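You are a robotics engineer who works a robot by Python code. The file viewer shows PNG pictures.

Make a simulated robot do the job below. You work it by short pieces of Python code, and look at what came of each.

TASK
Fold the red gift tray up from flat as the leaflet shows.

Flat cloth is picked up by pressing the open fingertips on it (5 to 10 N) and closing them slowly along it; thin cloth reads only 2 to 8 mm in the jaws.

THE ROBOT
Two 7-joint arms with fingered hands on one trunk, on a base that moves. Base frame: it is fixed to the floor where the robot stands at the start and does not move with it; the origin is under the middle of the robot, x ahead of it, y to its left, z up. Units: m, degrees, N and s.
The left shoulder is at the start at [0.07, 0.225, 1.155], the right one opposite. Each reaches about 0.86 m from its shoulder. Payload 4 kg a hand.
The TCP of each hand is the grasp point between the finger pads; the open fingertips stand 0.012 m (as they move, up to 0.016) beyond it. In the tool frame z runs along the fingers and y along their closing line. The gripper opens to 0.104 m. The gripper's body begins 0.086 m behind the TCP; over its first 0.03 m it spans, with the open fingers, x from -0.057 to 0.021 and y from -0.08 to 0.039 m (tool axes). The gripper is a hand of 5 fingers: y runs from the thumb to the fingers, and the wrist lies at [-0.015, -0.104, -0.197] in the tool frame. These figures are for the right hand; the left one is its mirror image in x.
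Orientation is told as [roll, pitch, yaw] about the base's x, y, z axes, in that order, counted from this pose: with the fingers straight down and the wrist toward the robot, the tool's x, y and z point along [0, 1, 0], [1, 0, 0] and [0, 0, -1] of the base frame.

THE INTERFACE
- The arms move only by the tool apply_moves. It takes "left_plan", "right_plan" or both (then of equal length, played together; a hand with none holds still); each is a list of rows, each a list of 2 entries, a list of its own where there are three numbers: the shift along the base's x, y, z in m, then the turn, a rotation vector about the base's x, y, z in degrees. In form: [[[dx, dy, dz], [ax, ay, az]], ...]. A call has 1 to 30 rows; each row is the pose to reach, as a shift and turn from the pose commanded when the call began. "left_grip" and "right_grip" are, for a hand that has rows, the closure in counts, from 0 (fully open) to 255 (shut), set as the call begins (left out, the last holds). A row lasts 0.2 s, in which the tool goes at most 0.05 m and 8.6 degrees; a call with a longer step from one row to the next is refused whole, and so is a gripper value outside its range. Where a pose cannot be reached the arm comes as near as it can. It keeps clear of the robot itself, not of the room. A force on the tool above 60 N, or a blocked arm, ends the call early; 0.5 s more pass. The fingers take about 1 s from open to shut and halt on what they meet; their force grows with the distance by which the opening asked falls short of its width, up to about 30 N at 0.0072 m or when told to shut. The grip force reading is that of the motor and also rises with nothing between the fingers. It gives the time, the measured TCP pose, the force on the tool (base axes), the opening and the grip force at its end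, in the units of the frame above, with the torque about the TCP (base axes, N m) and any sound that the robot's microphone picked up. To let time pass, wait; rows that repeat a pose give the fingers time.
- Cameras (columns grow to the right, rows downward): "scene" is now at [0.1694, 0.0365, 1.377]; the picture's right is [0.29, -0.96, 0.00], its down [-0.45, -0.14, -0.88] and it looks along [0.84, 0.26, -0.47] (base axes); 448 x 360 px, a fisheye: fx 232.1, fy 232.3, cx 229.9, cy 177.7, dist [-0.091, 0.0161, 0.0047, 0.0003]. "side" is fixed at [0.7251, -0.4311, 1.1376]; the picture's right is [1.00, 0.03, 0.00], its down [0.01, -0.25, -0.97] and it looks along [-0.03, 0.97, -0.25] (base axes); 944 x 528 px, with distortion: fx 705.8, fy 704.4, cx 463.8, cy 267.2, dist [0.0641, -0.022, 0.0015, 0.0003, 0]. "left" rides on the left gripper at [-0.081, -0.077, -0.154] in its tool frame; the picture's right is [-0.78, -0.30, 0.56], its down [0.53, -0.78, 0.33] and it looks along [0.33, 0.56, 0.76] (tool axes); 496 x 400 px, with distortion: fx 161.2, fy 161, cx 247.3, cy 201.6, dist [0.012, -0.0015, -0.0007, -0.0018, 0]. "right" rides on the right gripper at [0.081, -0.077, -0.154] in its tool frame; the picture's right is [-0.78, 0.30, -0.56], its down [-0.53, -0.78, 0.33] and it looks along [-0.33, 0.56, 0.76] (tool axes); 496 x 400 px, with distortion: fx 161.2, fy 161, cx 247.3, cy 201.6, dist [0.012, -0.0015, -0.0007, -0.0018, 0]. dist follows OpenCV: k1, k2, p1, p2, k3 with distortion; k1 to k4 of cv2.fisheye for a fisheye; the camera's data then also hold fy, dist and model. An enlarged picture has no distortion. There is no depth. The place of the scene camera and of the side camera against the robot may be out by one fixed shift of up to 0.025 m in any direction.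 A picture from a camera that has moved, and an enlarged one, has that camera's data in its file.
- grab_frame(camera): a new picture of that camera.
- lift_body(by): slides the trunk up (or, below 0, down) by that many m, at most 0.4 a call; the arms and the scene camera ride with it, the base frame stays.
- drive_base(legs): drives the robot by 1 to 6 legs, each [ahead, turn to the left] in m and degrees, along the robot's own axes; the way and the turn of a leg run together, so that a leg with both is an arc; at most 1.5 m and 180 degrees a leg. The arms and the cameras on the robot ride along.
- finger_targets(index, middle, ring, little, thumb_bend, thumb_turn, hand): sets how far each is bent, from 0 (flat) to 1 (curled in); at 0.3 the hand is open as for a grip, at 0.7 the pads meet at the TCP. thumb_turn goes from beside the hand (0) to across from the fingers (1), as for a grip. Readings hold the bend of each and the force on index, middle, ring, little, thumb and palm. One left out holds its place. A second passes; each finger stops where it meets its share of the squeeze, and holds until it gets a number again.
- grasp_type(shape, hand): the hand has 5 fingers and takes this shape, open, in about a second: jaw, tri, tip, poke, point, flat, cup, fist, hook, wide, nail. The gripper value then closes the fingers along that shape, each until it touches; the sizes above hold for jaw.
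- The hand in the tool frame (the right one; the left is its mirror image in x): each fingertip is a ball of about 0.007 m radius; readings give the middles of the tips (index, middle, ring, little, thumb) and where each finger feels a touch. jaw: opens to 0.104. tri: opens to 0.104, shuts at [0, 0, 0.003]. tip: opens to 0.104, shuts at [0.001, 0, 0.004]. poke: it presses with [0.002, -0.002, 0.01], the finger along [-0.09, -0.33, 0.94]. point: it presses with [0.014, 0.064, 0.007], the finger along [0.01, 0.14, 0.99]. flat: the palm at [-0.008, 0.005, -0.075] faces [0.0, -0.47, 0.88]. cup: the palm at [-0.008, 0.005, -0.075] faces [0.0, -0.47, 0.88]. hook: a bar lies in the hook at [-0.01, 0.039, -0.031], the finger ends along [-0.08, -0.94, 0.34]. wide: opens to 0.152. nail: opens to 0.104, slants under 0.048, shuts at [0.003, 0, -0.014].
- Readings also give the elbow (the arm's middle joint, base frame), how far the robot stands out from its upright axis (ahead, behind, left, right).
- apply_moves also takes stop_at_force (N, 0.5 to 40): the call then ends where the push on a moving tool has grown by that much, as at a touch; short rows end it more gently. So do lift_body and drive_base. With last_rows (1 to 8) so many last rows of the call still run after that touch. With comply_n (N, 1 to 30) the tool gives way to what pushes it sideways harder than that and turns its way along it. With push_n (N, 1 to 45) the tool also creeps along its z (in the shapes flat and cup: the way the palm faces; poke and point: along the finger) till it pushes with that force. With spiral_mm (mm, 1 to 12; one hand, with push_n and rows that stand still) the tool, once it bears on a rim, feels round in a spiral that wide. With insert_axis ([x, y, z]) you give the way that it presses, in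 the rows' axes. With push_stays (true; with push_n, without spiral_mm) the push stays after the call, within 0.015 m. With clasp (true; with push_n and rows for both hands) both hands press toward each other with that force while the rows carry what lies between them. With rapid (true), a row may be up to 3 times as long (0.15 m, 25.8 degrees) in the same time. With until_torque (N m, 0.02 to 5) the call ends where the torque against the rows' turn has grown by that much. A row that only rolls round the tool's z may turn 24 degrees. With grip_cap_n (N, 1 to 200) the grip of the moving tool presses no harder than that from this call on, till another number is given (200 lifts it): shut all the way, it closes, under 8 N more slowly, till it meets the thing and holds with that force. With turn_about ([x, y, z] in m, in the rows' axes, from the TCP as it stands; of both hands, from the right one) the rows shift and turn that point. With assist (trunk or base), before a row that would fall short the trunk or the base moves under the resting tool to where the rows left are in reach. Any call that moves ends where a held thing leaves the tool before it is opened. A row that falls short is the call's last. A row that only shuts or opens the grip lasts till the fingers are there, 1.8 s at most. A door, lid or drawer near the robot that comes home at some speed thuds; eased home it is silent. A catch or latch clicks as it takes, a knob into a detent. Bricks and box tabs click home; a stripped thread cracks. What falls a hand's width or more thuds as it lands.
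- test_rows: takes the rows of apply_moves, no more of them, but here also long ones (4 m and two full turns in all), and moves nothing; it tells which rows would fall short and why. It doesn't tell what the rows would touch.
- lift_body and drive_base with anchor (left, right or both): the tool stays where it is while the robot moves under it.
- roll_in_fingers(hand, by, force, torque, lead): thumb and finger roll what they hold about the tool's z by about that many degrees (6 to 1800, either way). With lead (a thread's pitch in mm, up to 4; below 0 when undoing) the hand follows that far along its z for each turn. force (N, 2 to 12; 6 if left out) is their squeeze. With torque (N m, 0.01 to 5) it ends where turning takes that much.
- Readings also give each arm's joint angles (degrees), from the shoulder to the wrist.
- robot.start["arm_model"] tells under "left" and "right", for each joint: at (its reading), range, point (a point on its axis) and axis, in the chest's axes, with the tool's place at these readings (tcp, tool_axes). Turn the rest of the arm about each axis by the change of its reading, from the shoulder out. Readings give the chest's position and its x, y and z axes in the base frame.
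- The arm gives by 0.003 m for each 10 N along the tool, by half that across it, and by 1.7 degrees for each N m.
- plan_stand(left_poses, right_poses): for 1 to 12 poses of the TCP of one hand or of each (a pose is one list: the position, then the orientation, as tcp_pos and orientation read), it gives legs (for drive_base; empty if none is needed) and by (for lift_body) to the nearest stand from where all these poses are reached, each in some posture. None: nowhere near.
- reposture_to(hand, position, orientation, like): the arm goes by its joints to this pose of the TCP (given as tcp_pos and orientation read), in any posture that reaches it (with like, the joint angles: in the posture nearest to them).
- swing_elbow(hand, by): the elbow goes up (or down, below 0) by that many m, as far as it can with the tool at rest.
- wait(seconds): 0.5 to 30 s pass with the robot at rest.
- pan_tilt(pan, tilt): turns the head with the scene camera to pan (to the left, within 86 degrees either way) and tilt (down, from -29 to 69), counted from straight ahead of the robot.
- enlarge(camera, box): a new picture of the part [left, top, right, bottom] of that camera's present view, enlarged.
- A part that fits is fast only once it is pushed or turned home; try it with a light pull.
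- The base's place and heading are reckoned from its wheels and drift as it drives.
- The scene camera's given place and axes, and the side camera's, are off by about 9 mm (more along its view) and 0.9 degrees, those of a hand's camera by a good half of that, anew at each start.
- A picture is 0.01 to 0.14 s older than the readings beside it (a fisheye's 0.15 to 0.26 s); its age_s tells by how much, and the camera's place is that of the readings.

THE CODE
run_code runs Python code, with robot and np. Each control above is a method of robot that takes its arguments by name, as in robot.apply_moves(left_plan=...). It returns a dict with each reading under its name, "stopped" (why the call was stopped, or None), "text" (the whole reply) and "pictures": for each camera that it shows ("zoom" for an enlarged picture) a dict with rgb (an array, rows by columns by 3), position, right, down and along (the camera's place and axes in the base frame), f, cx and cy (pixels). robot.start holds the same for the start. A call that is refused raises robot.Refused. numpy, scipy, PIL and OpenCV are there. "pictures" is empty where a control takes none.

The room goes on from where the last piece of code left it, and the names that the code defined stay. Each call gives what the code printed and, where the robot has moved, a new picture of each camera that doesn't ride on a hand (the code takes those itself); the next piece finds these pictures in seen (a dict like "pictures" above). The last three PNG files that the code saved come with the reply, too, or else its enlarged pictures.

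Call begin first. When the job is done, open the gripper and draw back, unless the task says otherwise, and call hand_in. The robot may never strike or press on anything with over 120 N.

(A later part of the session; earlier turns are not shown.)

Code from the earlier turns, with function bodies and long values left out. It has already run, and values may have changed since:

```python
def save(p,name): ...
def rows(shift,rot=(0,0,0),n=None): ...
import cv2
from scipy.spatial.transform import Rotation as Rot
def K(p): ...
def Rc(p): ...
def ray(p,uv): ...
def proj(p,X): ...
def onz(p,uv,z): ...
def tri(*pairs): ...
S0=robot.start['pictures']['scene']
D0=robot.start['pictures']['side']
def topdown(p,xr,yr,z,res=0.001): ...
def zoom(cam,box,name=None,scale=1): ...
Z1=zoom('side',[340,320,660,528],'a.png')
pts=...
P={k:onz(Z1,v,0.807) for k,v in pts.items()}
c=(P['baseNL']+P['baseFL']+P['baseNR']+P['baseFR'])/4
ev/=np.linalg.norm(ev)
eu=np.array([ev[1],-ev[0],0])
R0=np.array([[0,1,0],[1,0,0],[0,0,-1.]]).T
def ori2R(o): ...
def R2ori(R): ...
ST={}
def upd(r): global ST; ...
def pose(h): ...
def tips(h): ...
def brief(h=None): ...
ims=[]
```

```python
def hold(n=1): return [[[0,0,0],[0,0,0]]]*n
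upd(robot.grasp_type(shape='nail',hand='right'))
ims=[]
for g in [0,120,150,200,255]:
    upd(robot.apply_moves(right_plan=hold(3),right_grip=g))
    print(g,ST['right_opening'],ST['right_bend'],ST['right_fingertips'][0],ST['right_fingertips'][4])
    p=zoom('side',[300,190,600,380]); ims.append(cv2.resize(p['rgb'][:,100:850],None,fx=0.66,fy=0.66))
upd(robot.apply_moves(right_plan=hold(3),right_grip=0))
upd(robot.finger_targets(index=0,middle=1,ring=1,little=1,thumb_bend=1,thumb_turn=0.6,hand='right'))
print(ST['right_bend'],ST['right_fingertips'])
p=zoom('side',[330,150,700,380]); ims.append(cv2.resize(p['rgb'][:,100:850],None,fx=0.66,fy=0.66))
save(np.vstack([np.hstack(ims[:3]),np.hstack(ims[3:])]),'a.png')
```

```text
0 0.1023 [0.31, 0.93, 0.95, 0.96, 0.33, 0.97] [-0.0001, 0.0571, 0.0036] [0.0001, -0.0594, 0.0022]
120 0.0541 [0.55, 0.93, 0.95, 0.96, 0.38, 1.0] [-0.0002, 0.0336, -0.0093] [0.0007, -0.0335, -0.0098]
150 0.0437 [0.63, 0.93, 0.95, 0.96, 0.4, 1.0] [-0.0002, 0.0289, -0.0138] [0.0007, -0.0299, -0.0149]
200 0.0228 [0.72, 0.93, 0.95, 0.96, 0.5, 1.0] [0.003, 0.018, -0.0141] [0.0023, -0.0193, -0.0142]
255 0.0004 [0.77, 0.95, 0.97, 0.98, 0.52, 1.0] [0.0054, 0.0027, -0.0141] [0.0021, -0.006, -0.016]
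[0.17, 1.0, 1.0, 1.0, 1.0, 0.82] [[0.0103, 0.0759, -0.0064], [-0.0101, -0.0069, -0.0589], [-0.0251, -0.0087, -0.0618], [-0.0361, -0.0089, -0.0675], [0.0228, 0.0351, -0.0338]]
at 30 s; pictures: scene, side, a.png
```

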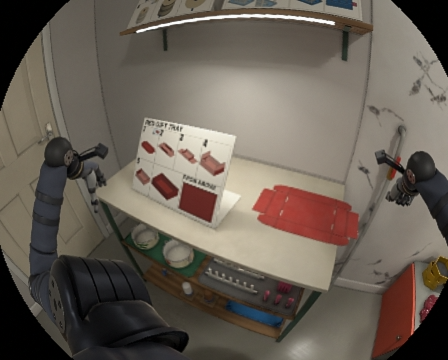

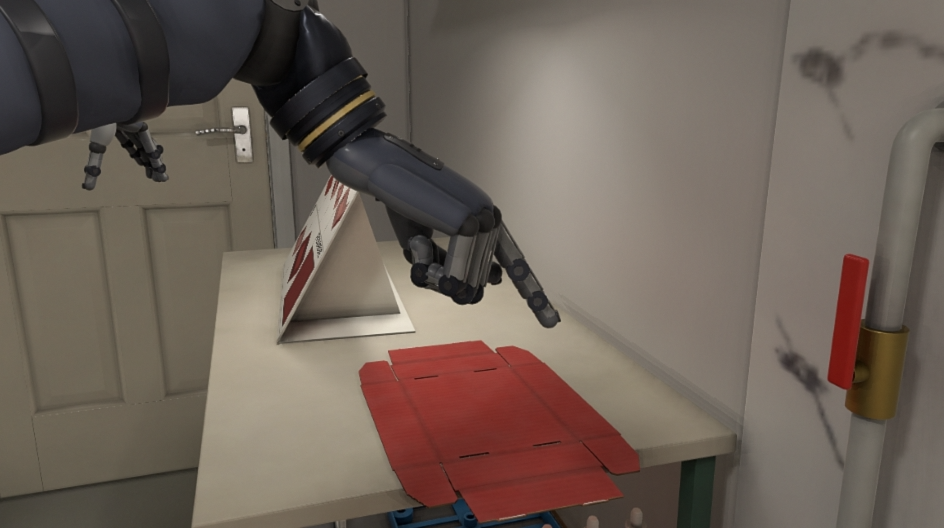

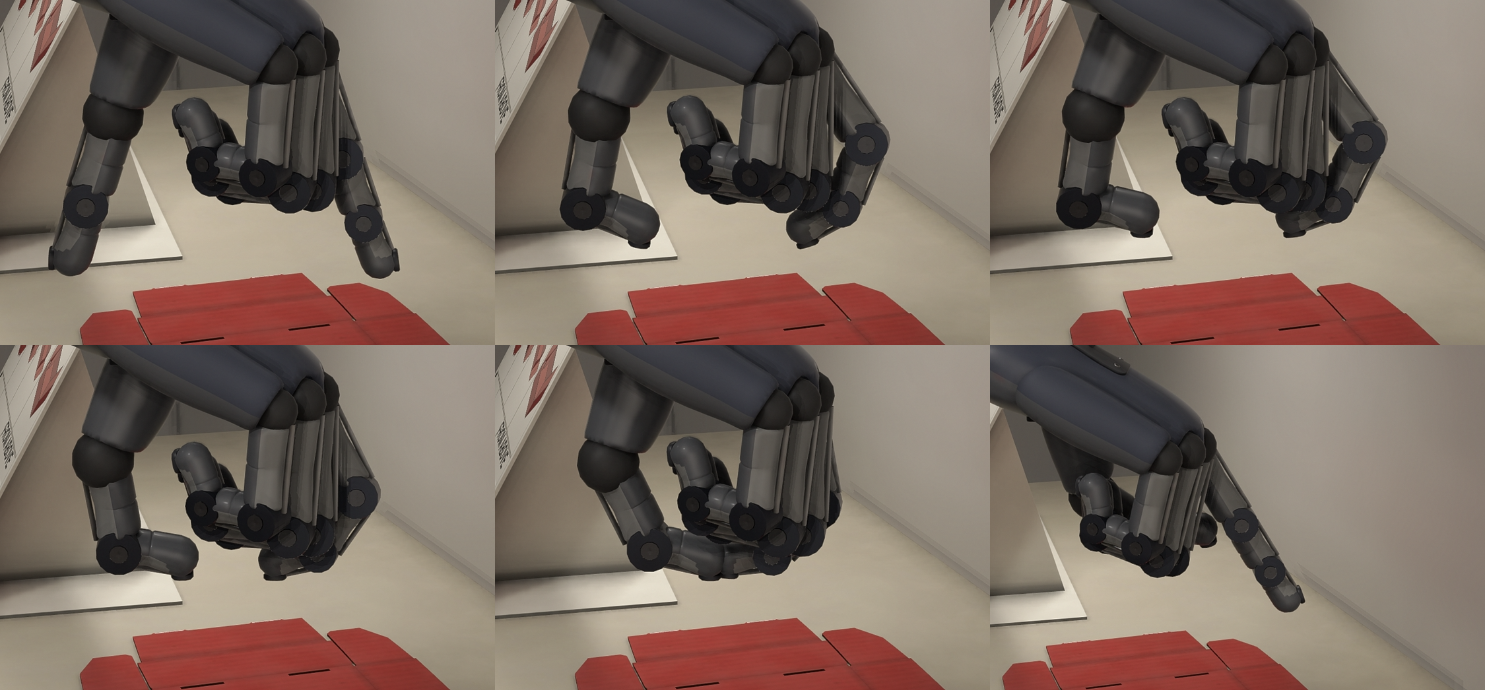

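```python
def tf(X): X=np.array(X); return np.round([(X-c)@eu,(X-c)@ev,X[2]],3)
S1=seen['scene']
X,e=tri((S0,(292,158)),(D0,(856,257))); print('valve top',X,e,tf(X))
X,e=tri((S1,(236,135)),(D0,(381,148))); print('leaflet top right',X,e,tf(X))
X,e=tri((S1,(144,118)),(D0,(356,128))); print('leaflet top left',X,e,tf(X))
upd(robot.finger_targets(index=0,hand='right'))
print(ST['right_bend'],ST['right_fingertips'])
upd(robot.apply_moves(right_plan=rows([-0.16,-0.16,0.02]))); brief('right'); print(ST['right_joint angles'],ST['right_elbow'])
```

```text
valve top [0.9744 0.0399 1.0357] [0.0135, 0.0135] [ 0.174 -0.279  1.036]
leaflet top right [0.5887 0.516  1.0636] [0.0131, 0.0131] [-0.038  0.296  1.064]
leaflet top left [0.4797 0.9236 1.0603] [0.0094, 0.0094] [-0.011  0.717  1.06 ]
[0.04, 1.0, 1.0, 1.0, 1.0, 0.81] [[0.0106, 0.0912, -0.0178], [-0.0101, -0.0069, -0.0589], [-0.025, -0.01, -0.0634], [-0.0361, -0.0089, -0.0675], [0.0239, 0.036, -0.035]]
right [0.5358, -0.15, 1.008] [0.0, -0.2, 0.1] F [-0.4, -0.8, -0.5] ff [0.0, 0.0, 0.1, 0.0, 0.0, 0.0] op 0.0472
[77.4, 43.5, -65.8, 117.1, -126.3, 93.5, -115.2] [0.3191, -0.4387, 1.11]
at 33 s; pictures: scene, side
```

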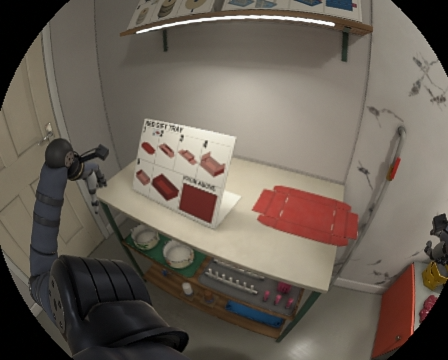

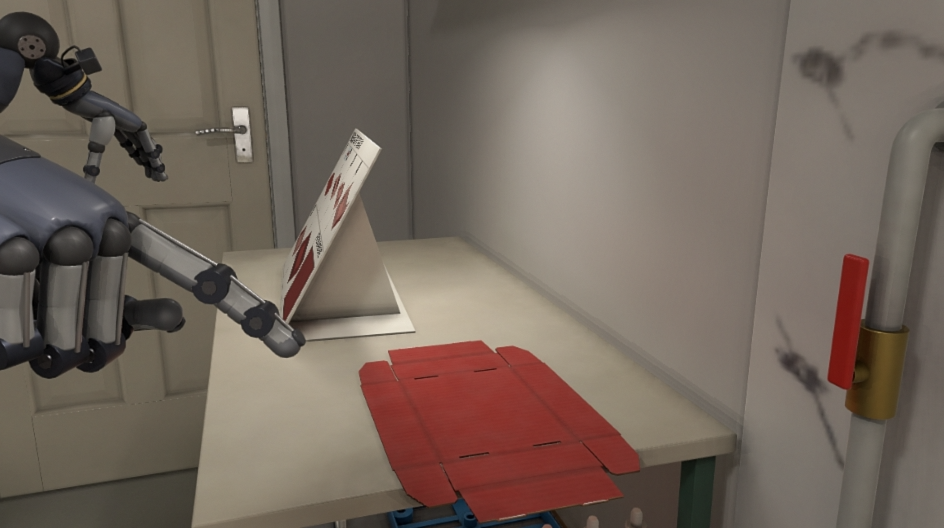

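```python
upd(robot.grasp_type(shape='poke',hand='right'))
upd(robot.finger_targets(index=0,hand='right'));upd(robot.finger_targets(index=0,hand='right'))
print(ST['right_bend'],ST['right_fingertips'])
p=robot.grab_frame(camera='side')['pictures']['side']; save(p,'a.png')
upd(robot.drive_base(legs=[[0.10,0],[0,18.5]])); print(ST['text'])
upd(robot.pan_tilt(pan=0,tilt=50))
```

```text
[0.17, 0.93, 0.95, 0.96, 1.0, 1.0] [[0.0093, 0.0759, -0.0061], [-0.0089, -0.0039, -0.0466], [-0.0241, -0.0067, -0.0553], [-0.0365, -0.0084, -0.0617], [0.0067, -0.0019, -0.0404]]
clock: 39.8
left_tcp_pos: [0.0539, 0.6592, 1.0029]
left_orientation: [-0.1, 0.2, 79.0]
left_wrist_force: [-0.1, -0.1, 0.8]
left_torque: [0.01, -0.01, 0.02]
left_opening: 0.1034
left_gripper_force: 0.1
left_shape: jaw
left_bend: [0.3, 0.3, 0.3, 0.3, 0.3, 0.97]
left_finger forces: [0.1, 0.0, 0.1, 0.0, 0.0, 0.0]
left_fingertips: [[-0.006, 0.0584, 0.0032], [0.0107, 0.0581, 0.0043], [0.0276, 0.0597, 0.0], [0.0433, 0.0571, -0.0187], [-0.0001, -0.0591, 0.0029]]
left_joint angles: [-43.9, 40.3, 91.1, 124.0, 52.7, -103.1, 26.4]
left_elbow: [-0.1354, 0.3967, 0.9835]
right_tcp_pos: [0.6578, 0.031, 1.0079]
right_orientation: [0.0, 0.0, 19.0]
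right_wrist_force: [0.4, -0.2, 1.3]
right_torque: [0.0, -0.01, 0.01]
right_opening: 0.0851
right_gripper_force: 0.1
right_shape: fingers
right_bend: [0.0, 0.93, 0.95, 0.96, 1.0, 1.0]
right_finger forces: [0.1, 0.0, 0.0, 0.1, 0.0, 0.0]
right_fingertips: [[0.0126, 0.0966, -0.0245], [-0.0089, -0.0039, -0.0466], [-0.0241, -0.0067, -0.0553], [-0.0365, -0.0084, -0.0617], [0.0067, -0.0019, -0.0404]]
right_joint angles: [77.5, 43.5, -65.8, 117.1, -126.1, 93.7, -115.3]
right_elbow: [0.5449, -0.3108, 1.1112]
trunk travel left (down, up): [-0.652, 0.288]
robot x, y, heading: [0.1056, -0.0031, 19.0]
stands out: [0.642, 0.27, 0.721, 0.512]
chest position: [0.1026, -0.0005, 1.156]
chest axes: [[0.9456, 0.3255, -0.0002], [-0.3255, 0.9456, -0.0005], [0.0, 0.0005, 1.0]]
head pan, tilt: [45.0, 34.9]
at 41 s; pictures: scene, side, a.png
```

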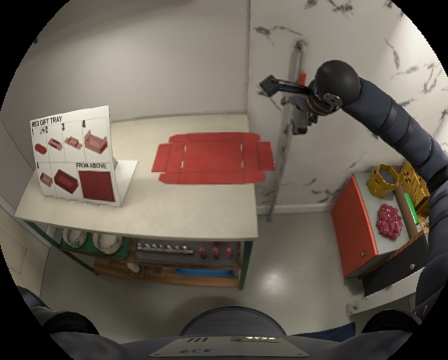

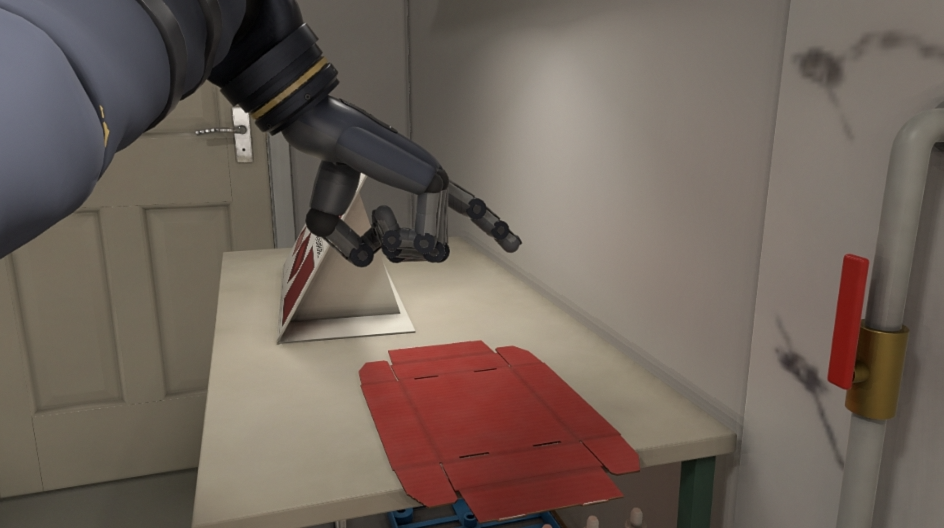

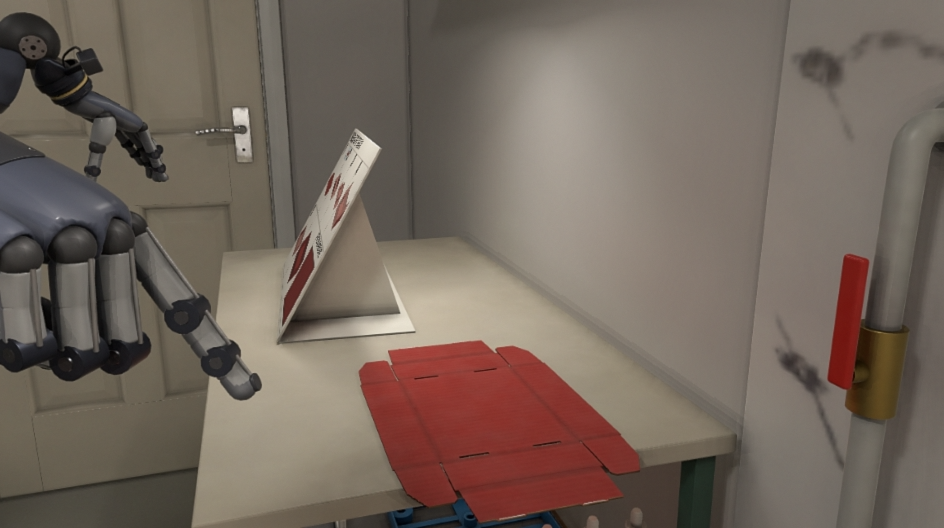

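```python
ANG=18.74; TO=np.array([0.72,0.2482,0.]); TR=Rot.from_euler('z',ANG,degrees=True).as_matrix()
def T2B(p): return TO+np.array(p,float)@TR.T
def B2T(p): return (np.array(p,float)-TO)@TR
def tipT(h,i=0): return B2T(tips(h)[i])
def poseT(h):
    p,R=pose(h); return B2T(p),TR.T@R
def rx(a): return Rot.from_euler('x',a,degrees=True).as_matrix()
def ry(a): return Rot.from_euler('y',a,degrees=True).as_matrix()
def rz(a): return Rot.from_euler('z',a,degrees=True).as_matrix()
def hand(yaw,pitch=0,roll=0):
    # default pose, rolled about forward axis, pitched (+ = fingers swing back toward wrist side/steeper index), then yawed; table frame
    return rz(yaw)@ry(pitch)@rx(roll)@R0
def fing(yaw,slant,roll=0):
    return rz(yaw)@ry(slant)@rx(roll)@ry(-38)@R0
from scipy.spatial.transform import Slerp
def path(h,wps,pt,step=0.03,dang=7.0,n=None):
    # wps: list of (point position T, R in T or None); pt: point in the tool frame
    p0,Rr0=poseT(h); pt=np.array(pt,float)
    cur=(p0+Rr0@pt,Rr0); out=[]
    for P_,R_ in wps:
        R_=cur[1] if R_ is None else R_; P_=np.array(P_,float)
        a=np.degrees(Rot.from_matrix(R_@cur[1].T).magnitude())
        d=max(np.linalg.norm(P_-cur[0]),np.linalg.norm((P_-R_@pt)-(cur[0]-cur[1]@pt)))
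        k=n or int(max(1,np.ceil(d/step),np.ceil(a/dang)))
        sl=Slerp([0,1],Rot.from_matrix([cur[1],R_]))
        for i in range(1,k+1):
            Ri=sl(i/k).as_matrix(); Pi=cur[0]+(P_-cur[0])*i/k
            out.append((Pi-Ri@pt,Ri))
        cur=(P_,R_)
    return out
def torows(h,ps,ref=None):
    p0,Rr0=ref or poseT(h)
    return [[list(TR@(p-p0)),list(TR@Rot.from_matrix(R@Rr0.T).as_rotvec(degrees=True))] for p,R in ps]
def ftip(h,i=0): return np.array(ST[h+'_fingertips'][i])
def go(h,wps,pt=None,step=0.03,dang=7.0,test=False,check=True,quiet=False,**kw):
    pt=ftip(h) if pt is None else pt
    ps=path(h,wps,pt,step,dang)
    if test or check:
        sub=ps if len(ps)<=30 else [ps[int(i)] for i in np.linspace(0,len(ps)-1,30)]
        t=robot.test_rows(**{h+'_plan':torows(h,sub)})['text']
        if test or 'every row is in reach' not in t:
            print('TEST',t.split('\n')[0]); return False
    ref=None
    while ps:
        upd(robot.apply_moves(**{h+'_plan':torows(h,ps[:30],ref)},**kw))
        ref=ps[:30][-1]; ps=ps[30:]
        if ST['stopped']: break
    if not quiet:
        p,R=poseT(h); print(h,'pt',np.round(p+R@np.array(pt),4),'F_T',np.round(np.array(ST[h+'_wrist_force'])@TR,1),'ff',ST[h+'_finger forces'],'elb',np.round(B2T(ST[h+'_elbow']),2),'q',[int(x) for x in ST[h+'_joint angles']])
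    if ST['stopped']: print('STOPPED',ST['stopped'])
    for l in ST['text'].split('\n'):
        if any(w in l for w in ['reach','sound','click','heard','short','micro']): print('  >',l)
    return True
upd(robot.lift_body(by=0.08))
print(tipT('right'))
CAL=[]
def calshot(h):
    X=tips(h)[0]; d={}
    for cam in ['side','scene']:
        p=robot.grab_frame(camera=cam)['pictures'][cam]
        uv=proj(p,X)[0]; W,H=(944,528) if cam=='side' else (448,360)
        s=80 if cam=='side' else 37
        l=int(np.clip(uv[0]-s,0,W-2*s)); t=int(np.clip(uv[1]-s*(0.56 if cam=='side' else 1),0,H-2*s*(0.56 if cam=='side' else 1)))
        d[cam]=zoom(cam,[l,t,l+2*s,t+2*s*(0.56 if cam=='side' else 1)])
    CAL.append((X,d))
if go('right',[((-0.12,-0.13,0.90),fing(50,50))]): calshot('right')
save(CAL[-1][1]['side'],'a.png'); save(CAL[-1][1]['scene'],'b.png')
print(proj(CAL[-1][1]['side'],CAL[-1][0]),proj(CAL[-1][1]['scene'],CAL[-1][0]))
```

```text
[-0.0333 -0.1723  1.1124]
right pt [-0.1174 -0.1307  0.8987] F_T [0.  0.1 0.6] ff [0.0, 0.0, 0.0, 0.1, 0.0, 0.0] elb [-0.39 -0.51  1.17] q [72, 52, -90, 107, -108, 54, -172]
[[474.1338 264.3254]] [[213.7981 224.8214]]
at 45 s; pictures: scene, side, a.png, b.png
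```

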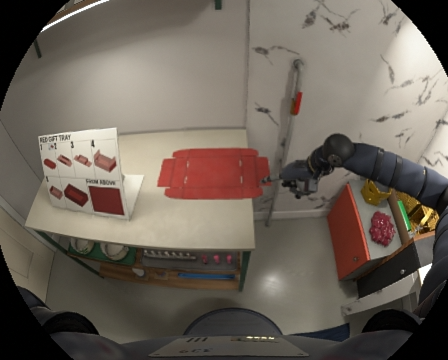

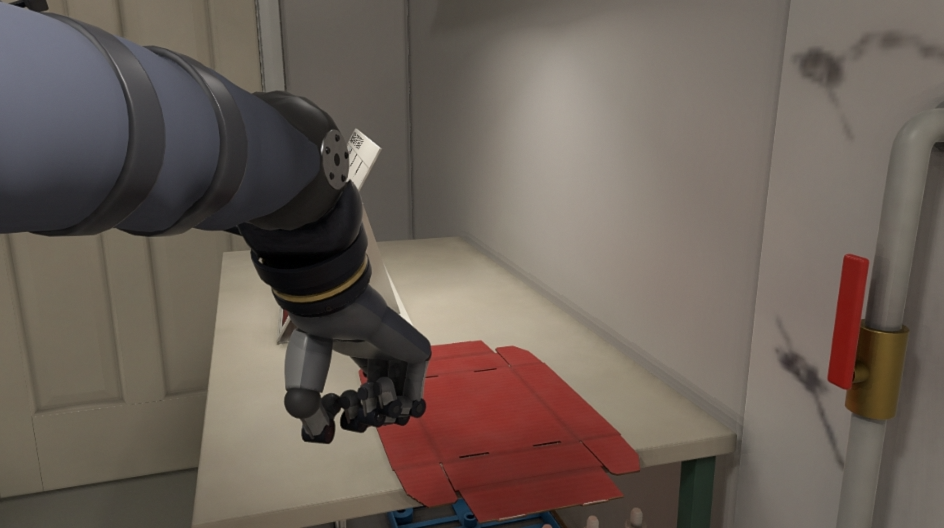

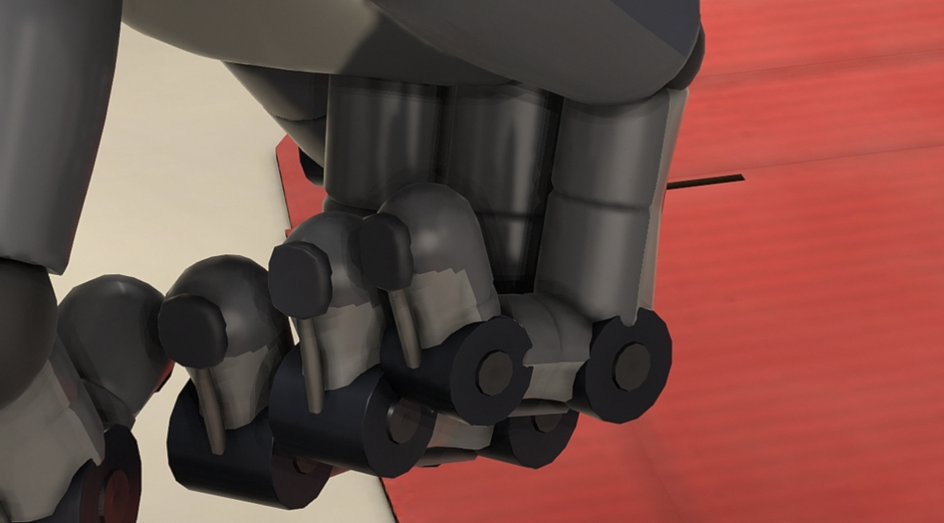

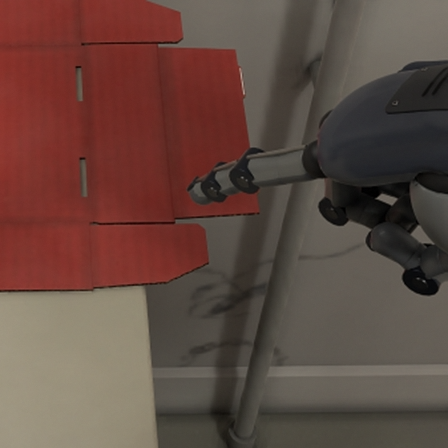

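```python
print(ST['text'])
print(R2ori(TR@fing(50,50)))
AM=robot.start['arm_model']
def fk(h,q,chest=None):
    m=AM[h]; T=np.eye(4); pts=[]
    for i in range(7):
        a=np.array(m['axis'][i]); p=np.array(m['point'][i]); R=Rot.from_rotvec(a/np.linalg.norm(a)*np.radians(q[i]-m['at'][i])).as_matrix()
        pts.append(T[:3,:3]@p+T[:3,3])
        Ti=np.eye(4); Ti[:3,:3]=R; Ti[:3,3]=p-R@p; T=T@Ti
    tcp=T[:3,:3]@np.array(m['tcp'])+T[:3,3]; R=T[:3,:3]@np.array(m['tool_axes']).T
    cp,ca=chest or (np.array(ST['chest position']),np.array(ST['chest axes']).T)
    return B2T(cp+ca@tcp),TR.T@ca@R,B2T(cp+np.array(pts)@ca.T)
p,R,pts=fk('right',ST['right_joint angles']); print(p,R,pts); print(poseT('right'))
print(proj(seen['side'],T2B(pts)), {k:v for k,v in seen['side'].items() if k!='rgb'})
```

```text
clock: 45.0
left_tcp_pos: [0.0538, 0.6594, 1.0821]
left_orientation: [0.0, 0.2, 79.0]
left_wrist_force: [-0.2, 0.9, 0.8]
left_torque: [-0.02, -0.01, 0.02]
left_opening: 0.1034
left_gripper_force: 0.1
left_shape: jaw
left_bend: [0.3, 0.3, 0.3, 0.3, 0.3, 0.97]
left_finger forces: [0.1, 0.0, 0.1, 0.1, 0.0, 0.1]
left_fingertips: [[-0.006, 0.0584, 0.0032], [0.0107, 0.0581, 0.0043], [0.0276, 0.0597, 0.0], [0.0433, 0.0571, -0.0187], [-0.0001, -0.0591, 0.0029]]
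left_joint angles: [-43.8, 40.4, 91.2, 124.1, 52.7, -103.2, 26.5]
left_elbow: [-0.1347, 0.3987, 1.0678]
right_tcp_pos: [0.6255, -0.0101, 0.8949]
right_orientation: [-0.1, 12.1, 68.6]
right_wrist_force: [0.0, 0.1, 0.6]
right_torque: [0.02, 0.04, -0.02]
right_opening: 0.0845
right_gripper_force: 0.1
right_shape: fingers
right_bend: [0.0, 0.93, 0.95, 0.96, 1.0, 1.0]
right_finger forces: [0.0, 0.0, 0.0, 0.1, 0.0, 0.0]
right_fingertips: [[0.0117, 0.0964, -0.0246], [-0.0089, -0.0039, -0.0466], [-0.0241, -0.0067, -0.0553], [-0.0365, -0.0084, -0.0617], [0.0067, -0.0019, -0.0404]]
right_joint angles: [72.4, 52.8, -90.4, 107.4, -108.1, 54.8, -172.3]
right_elbow: [0.5161, -0.3628, 1.1693]
right joints allow a turn about the tool's z of: [350.0, 0.0]
trunk travel left (down, up): [-0.732, 0.208]
robot x, y, heading: [0.1056, -0.0031, 19.0]
stands out: [0.564, 0.27, 0.72, 0.542]
chest position: [0.1018, 0.0008, 1.2361]
chest axes: [[0.9456, 0.3254, -0.0002], [-0.3254, 0.9456, -0.0004], [0.0, 0.0005, 1.0]]
head pan, tilt: [0.0, 50.0]
[ 0.   12.   68.74]
[-0.1744 -0.2128  0.8948] [[-0.7646  0.6308 -0.1325]
 [ 0.6446  0.7472 -0.1619]
 [-0.003  -0.2092 -0.9779]] [[-0.5944 -0.1906  1.2362]
 [-0.5941 -0.2606  1.2362]
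 [-0.5368 -0.3392  1.2181]
 [-0.3877 -0.5105  1.171 ]
 [-0.3179 -0.4409  1.148 ]
 [-0.2027 -0.2685  1.1097]
 [-0.1876 -0.2509  1.0598]]
(array([-0.1725, -0.2142,  0.8949]), array([[-0.7647,  0.6303, -0.1338],
       [ 0.6444,  0.7475, -0.1614],
       [-0.0017, -0.2096, -0.9778]]))
[[-707.2222 -149.0102]
 [-679.9302 -114.189 ]
 [-526.6785  -46.4002]
 [1670.4393  582.8187]
 [-281.5651   24.6236]
 [ 268.5247  137.8467]
 [ 302.437   226.3384]] {'position': array([ 0.7251, -0.4311,  1.1376]), 'right': array([0.9994, 0.0336, 0.    ]), 'down': array([ 0.0086, -0.2544, -0.9671]), 'along': array([-0.0325,  0.9665, -0.2546]), 'f': 705.8, 'cx': 463.8, 'cy': 267.2, 'fy': 704.4, 'dist': array([ 0.0641, -0.022 ,  0.0015,  0.0003,  0.    ]), 'model': 'radial', 'age_s': 0.105}
at 45 s; pictures: none, as the robot has not moved
```

```python
go('right',[((-0.15,-0.17,1.02),fing(15,38))])
q=ST['right_joint angles']; like=list(q[:4])+[q[4]+180,-q[5],q[6]+180]; print(like)
try:
    upd(robot.reposture_to(hand='right',position=ST['right_tcp_pos'],orientation=ST['right_orientation'],like=like))
    print(ST['right_joint angles'],tipT('right'),ST['stopped'])
except robot.Refused as e: print('REF',e)
```

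```text
right pt [-0.1525 -0.1693  1.0224] F_T [-0.3  0.4  0.8] ff [0.0, 0.0, 0.0, 0.1, 0.0, 0.1] elb [-0.43 -0.54  1.19] q [73, 62, -82, 140, -134, 74, -113]
[73.0, 62.5, -82.0, 140.0, 45.69999999999999, -74.5, 66.5]
[68.7, 62.5, -77.8, 140.0, 45.2, -75.3, 64.9] [-0.1531 -0.1699  1.0227] None
at 51 s; pictures: scene, side
```

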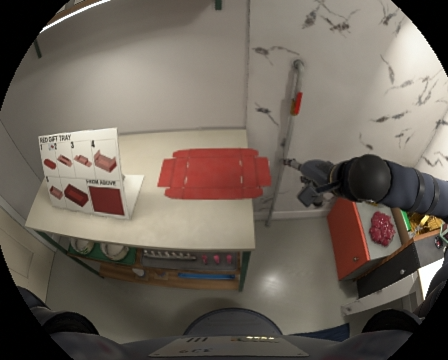

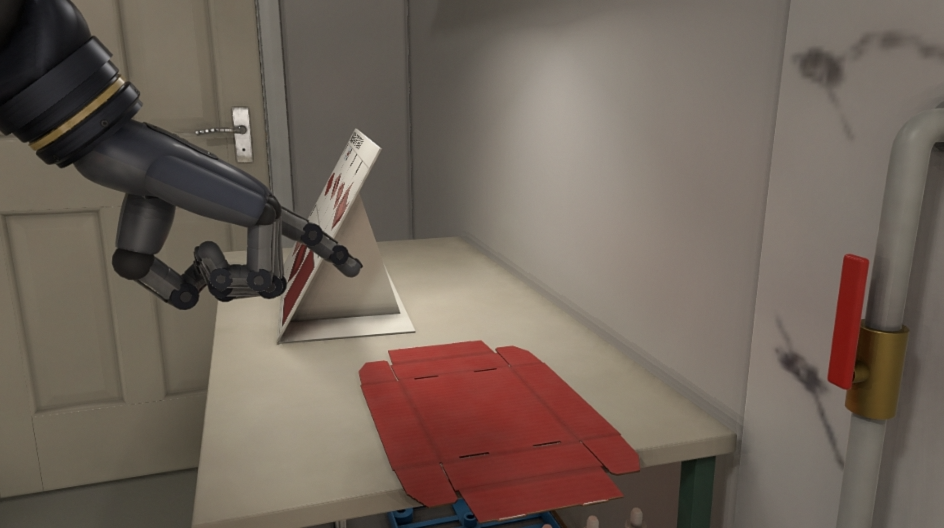

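```python
CAL=[]
for P_ in [(-0.15,-0.17,1.02),(-0.17,-0.12,0.87),(-0.05,-0.14,0.87),(0.03,-0.06,0.87),(-0.02,0.10,0.87),(-0.15,0.10,0.87),(-0.11,-0.02,0.87),(-0.04,0.03,0.98)]:
    if go('right',[(P_,fing(10,45))]):
        upd(robot.wait(seconds=0.6)); calshot('right')
def crop(p,uv,h=90,sc=2,mark=True):
    im=cv2.copyMakeBorder(p['rgb'],300,300,300,300,cv2.BORDER_CONSTANT)
    u,v=int(round(uv[0]))+300,int(round(uv[1]))+300
    c_=cv2.resize(im[v-h:v+h,u-h:u+h],None,fx=sc,fy=sc,interpolation=cv2.INTER_CUBIC)
    return c_
for cam,nm in [('side','a.png'),('scene','b.png')]:
    ims=[]
    for X,d in CAL:
        im=d[cam]['rgb']
        if cam=='side': im=cv2.resize(im,None,fx=0.5,fy=0.5,interpolation=cv2.INTER_AREA)
        ims.append(im); print(cam,proj(d[cam],X),d[cam]['f'])
    save(np.vstack([np.hstack(ims[:4]),np.hstack(ims[4:])]),nm)
```

```text
right pt [-0.1487 -0.1685  1.0192] F_T [ 0.8 -0.9  0.2] ff [0.0, 0.0, 0.1, 0.0, 0.0, 0.1] elb [-0.4  -0.52  1.18] q [72, 56, -75, 136, 55, -85, 68]
right pt [-0.1704 -0.1192  0.8696] F_T [-0.5  0.4  0.4] ff [0.1, 0.1, 0.0, 0.0, 0.0, 0.0] elb [-0.39 -0.48  1.1 ] q [55, 45, -90, 128, 26, -78, 78]
right pt [-0.0513 -0.1394  0.8707] F_T [ 0.3  0.1 -0.4] ff [0.0, 0.0, 0.1, 0.0, 0.0, 0.0] elb [-0.36 -0.47  1.12] q [63, 42, -87, 106, 39, -66, 64]
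right pt [ 0.0321 -0.0596  0.871 ] F_T [0.1 0.5 0. ] ff [0.1, 0.0, 0.1, 0.0, 0.0, 0.0] elb [-0.31 -0.37  1.12] q [67, 23, -86, 82, 44, -64, 57]
right pt [-0.0189  0.1003  0.8699] F_T [-0.3 -0.3  0.2] ff [0.0, 0.1, 0.1, 0.1, 0.0, 0.0] elb [-0.29 -0.25  1.11] q [65, 1, -88, 74, 38, -72, 69]
right pt [-0.1512  0.0999  0.8715] F_T [ 0.6 -0.4  0.3] ff [0.0, 0.1, 0.0, 0.0, 0.0, 0.0] elb [-0.31 -0.27  1.08] q [61, 5, -93, 100, 30, -87, 87]
right pt [-0.1099 -0.0215  0.8696] F_T [ 0.7  1.5 -0.7] ff [0.1, 0.1, 0.0, 0.1, 0.0, 0.1] elb [-0.32 -0.39  1.1 ] q [63, 25, -92, 110, 33, -79, 80]
right pt [-0.0392  0.0284  0.9804] F_T [-0.  -0.4 -0.2] ff [0.0, 0.1, 0.0, 0.0, 0.1, 0.0] elb [-0.28 -0.33  1.16] q [74, 15, -82, 97, 47, -84, 71]
side [[474.0976 263.4438]] 4138.9
side [[475.9886 265.2399]] 4157.9
side [[473.6095 266.2029]] 4175.5
side [[473.6599 264.8908]] 4154.1
side [[473.6355 264.7357]] 4146.5
side [[474.164  266.8119]] 4142.7
side [[476.9305 269.2826]] 4154.1
side [[476.8895 263.6411]] 4142.7
scene [[208.8755 233.8694]] 1254.1
scene [[213.8953 214.3248]] 1307.1
scene [[219.7189 228.2242]] 1337.6
scene [[221.3316 230.9021]] 1349.7
scene [[237.2339 231.8832]] 1304.7
scene [[244.6863 215.0741]] 1264.8
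scene [[227.9554 224.2546]] 1362.1
scene [[235.955  236.6794]] 1318.6
at 67 s; pictures: scene, side, a.png, b.png
```

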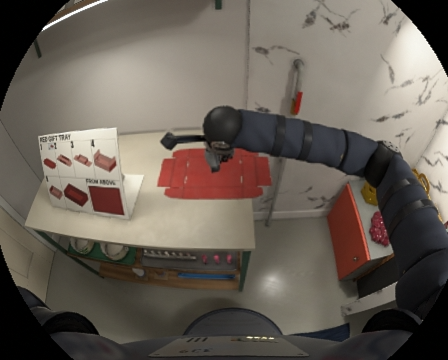

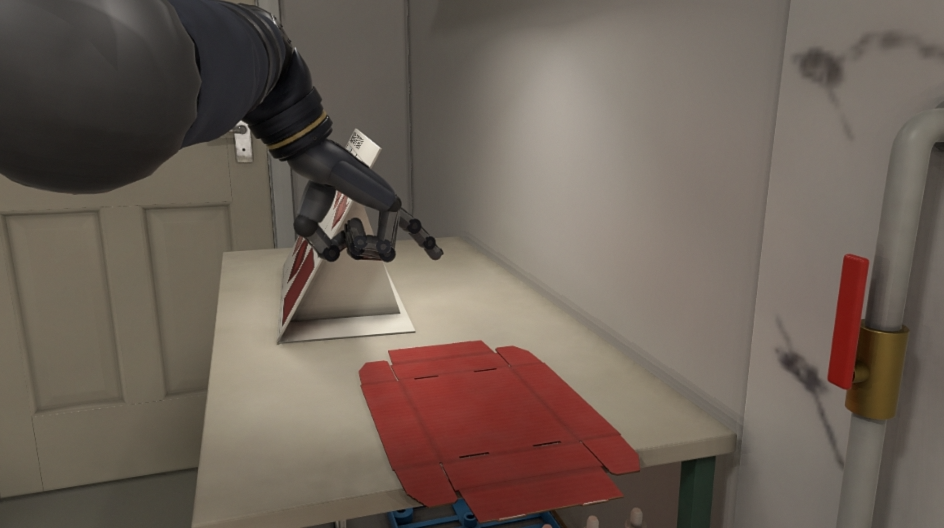

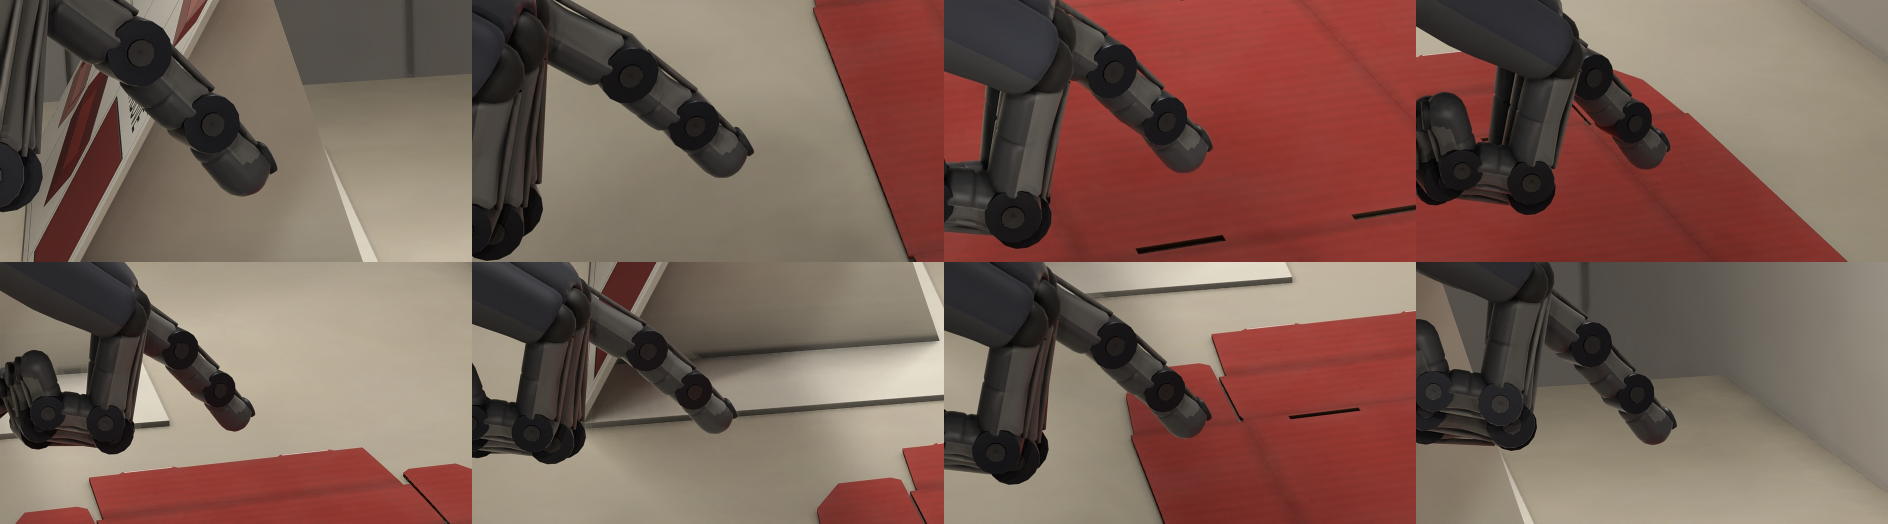

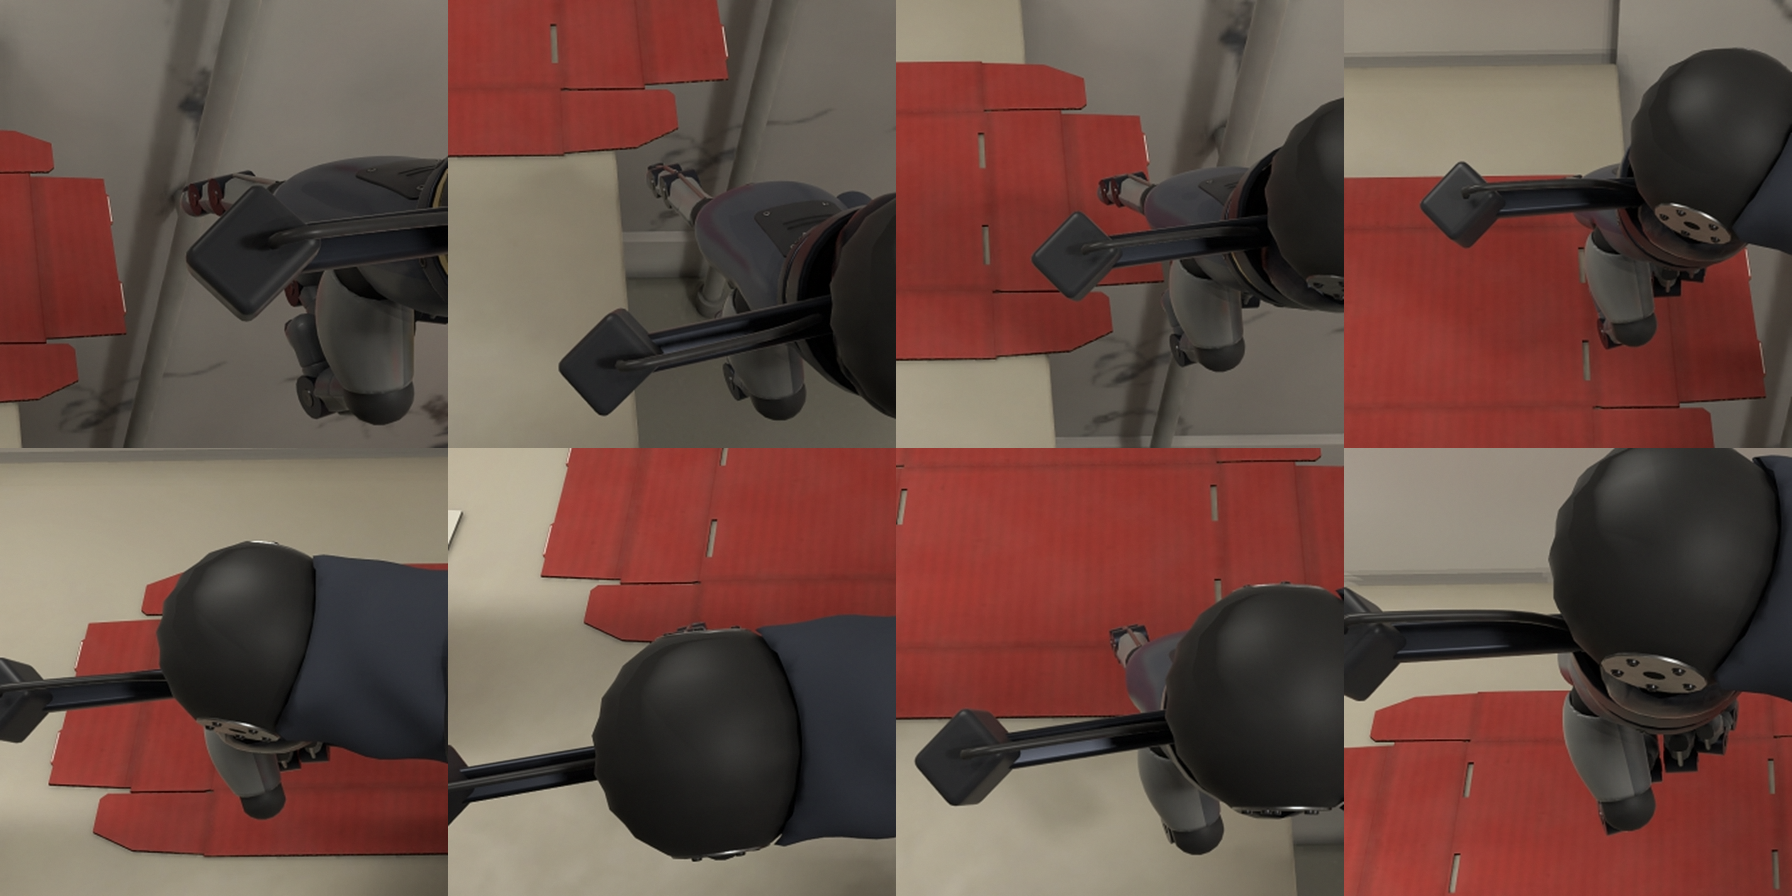

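```python
from scipy.optimize import least_squares
from scipy.ndimage import map_coordinates, gaussian_filter
init=[(486,338),(500,304),(480,298),(460,298),(468,306),(486,310),(486,314),(472,326)]
obs=[]
for (X,d),uv in zip(CAL,init):
    p=d['side']; im=gaussian_filter(p['rgb'].astype(float),(0.8,0.8,0))
    dist=(X-p['position'])@p['along']; r0=p['f']*0.0068/dist
    ang=np.radians(np.linspace(15,135,25)); best=None
    for du in np.arange(-6,6.1,1):
        for dv in np.arange(-6,6.1,1):
            for rr in [r0*0.94,r0*0.97,r0,r0*1.03,r0*1.06]:
                a=[map_coordinates(im[...,0],[uv[1]+dv+(rr+s)*np.sin(ang),uv[0]+du+(rr+s)*np.cos(ang)],order=1) for s in (-1.5,1.5)]
                sc=np.sum(np.sqrt(np.abs(a[1]-a[0])))
                if best is None or sc>best[0]: best=(sc,uv[0]+du,uv[1]+dv,rr)
    obs.append(best[1:3]); print(best[1:],best[3]*dist/p['f'])
def corr_side(p,x):
    q=dict(p); R=Rot.from_rotvec(x[3:6]).as_matrix()
    q['position']=np.array(p['position'])+x[:3]
    for k in ['right','down','along']: q[k]=R@np.array(p[k])
    return q
def res(x):
    r=[(proj(corr_side(d['side'],x),X)[0]-np.array(o))/6 for (X,d),o in zip(CAL,obs)]
    return np.r_[np.concatenate(r),x[:3]/0.02,x[3:]/0.02]
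sol=least_squares(res,np.zeros(6)); XS=sol.x; print(XS,np.degrees(XS[3:]),sol.fun[:16]*6)
go('right',[((-0.19,-0.03,0.87),fing(10,60)),((-0.19,-0.03,0.83),None)])
go('right',[((-0.19,-0.03,0.795),None)],step=0.002,stop_at_force=2)
print(tipT('right'))
upd(robot.wait(seconds=0.6)); print(tipT('right'),ST['right_wrist_force'],ST['right_finger forces'],ST['right_bend'])
zoom('side',[150,350,450,520],'a.png')
```

```text
(np.float64(484.0), np.float64(338.0), np.float64(54.09735173258277)) 0.006391999999999999
(np.float64(499.0), np.float64(307.0), np.float64(48.39780888354034)) 0.006595999999999999
(np.float64(478.0), np.float64(300.0), np.float64(45.91911638242406)) 0.006392
(np.float64(459.0), np.float64(298.0), np.float64(40.45520544135882)) 0.006596
(np.float64(467.0), np.float64(306.0), np.float64(32.6189607226943)) 0.006392
(np.float64(485.0), np.float64(308.0), np.float64(35.24132654921014)) 0.006596
(np.float64(483.0), np.float64(313.0), np.float64(39.369406273148904)) 0.006391999999999999
(np.float64(473.0), np.float64(328.0), np.float64(37.21273101944199)) 0.006392000000000001
[-0.0003 -0.0145  0.0109  0.0027  0.0076 -0.0054] [ 0.1541  0.4375 -0.3116] [ 3.8332  0.5241 -0.5233 -0.0822 -6.6768  1.1048  1.2269  2.0079  2.738
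 -0.1659 -0.1113  5.9445  2.1843 -0.7388 -2.5781 -8.773 ]
right pt [-0.1904 -0.0291  0.8293] F_T [ 0.4 -0.9 -0.3] ff [0.0, 0.1, 0.1, 0.0, 0.1, 0.1] elb [-0.33 -0.38  1.08] q [60, 25, -91, 113, 44, -85, 79]
right pt [-0.1896 -0.0303  0.806 ] F_T [-0.1 -0.3  1.6] ff [1.4, 0.1, 0.0, 0.0, 0.0, 0.0] elb [-0.33 -0.38  1.08] q [58, 25, -93, 111, 42, -82, 80]
STOPPED stopped in row 15 (right hand): the force on the tool changed by as much as was asked; the commanded pose now lies on the row's line, as far along as the tool got
[-0.1896 -0.0303  0.806 ]
[-0.1896 -0.0307  0.8062] [-0.2, 0.3, 2.1] [1.8, 0.1, 0.0, 0.0, 0.1, 0.0] [0.0, 0.93, 0.95, 0.96, 1.0, 1.0]
at 74 s; pictures: scene, side, a.png
```

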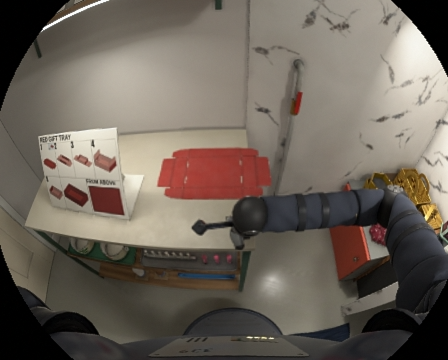

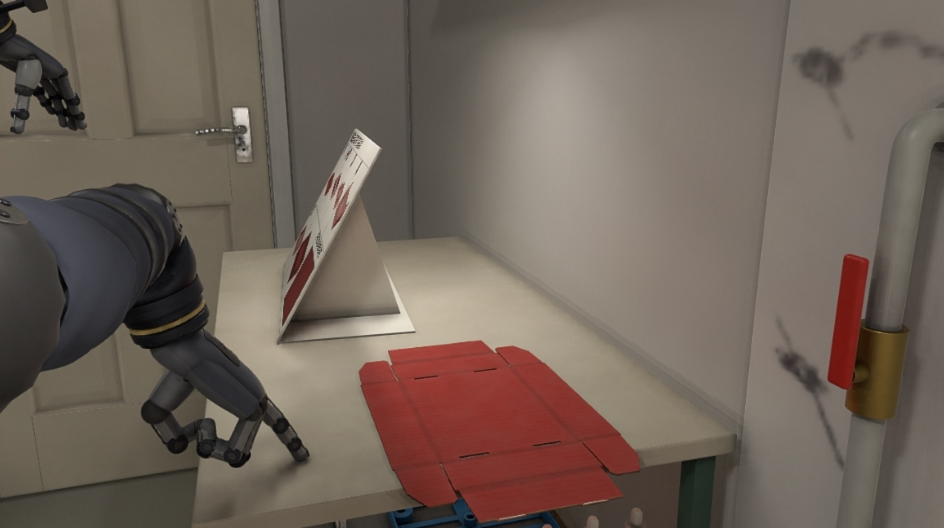

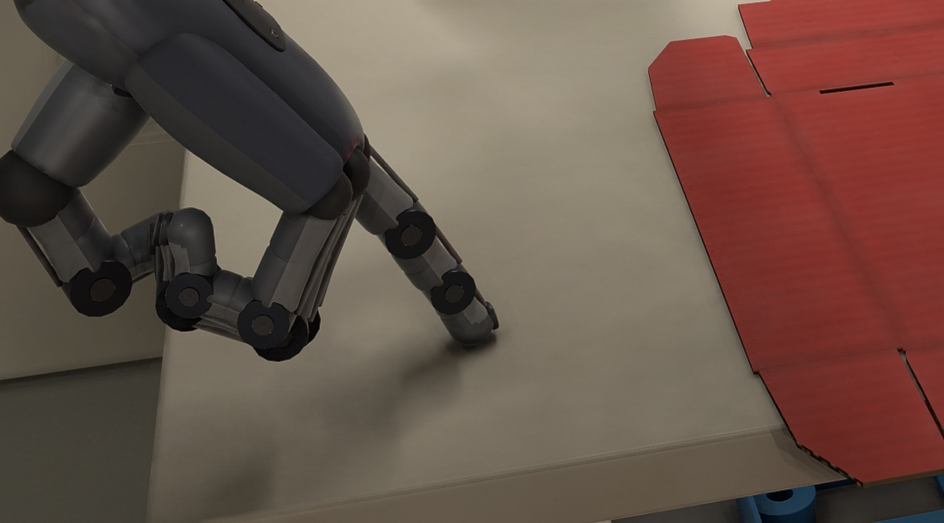

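```python
calshot('right')
save(CAL[-1][1]['side'],'b.png'); print(proj(corr_side(CAL[-1][1]['side'],XS),CAL[-1][0]))
go('right',[((-0.19,-0.03,0.86),None),((-0.2,-0.22,0.92),None)])
ZT=0.800
C1=zoom('scene',[155,115,275,235],'a.png',2)
for k,v in pts_.items() if False else []: pass
```

```text
[[498.444  304.4098]]
right pt [-0.2021 -0.221   0.9178] F_T [ 0.1 -0.8 -0.3] ff [0.1, 0.1, 0.1, 0.0, 0.0, 0.1] elb [-0.44 -0.55  1.18] q [67, 64, -84, 133, 59, -78, 60]
at 76 s; pictures: scene, side, b.png, a.png
```

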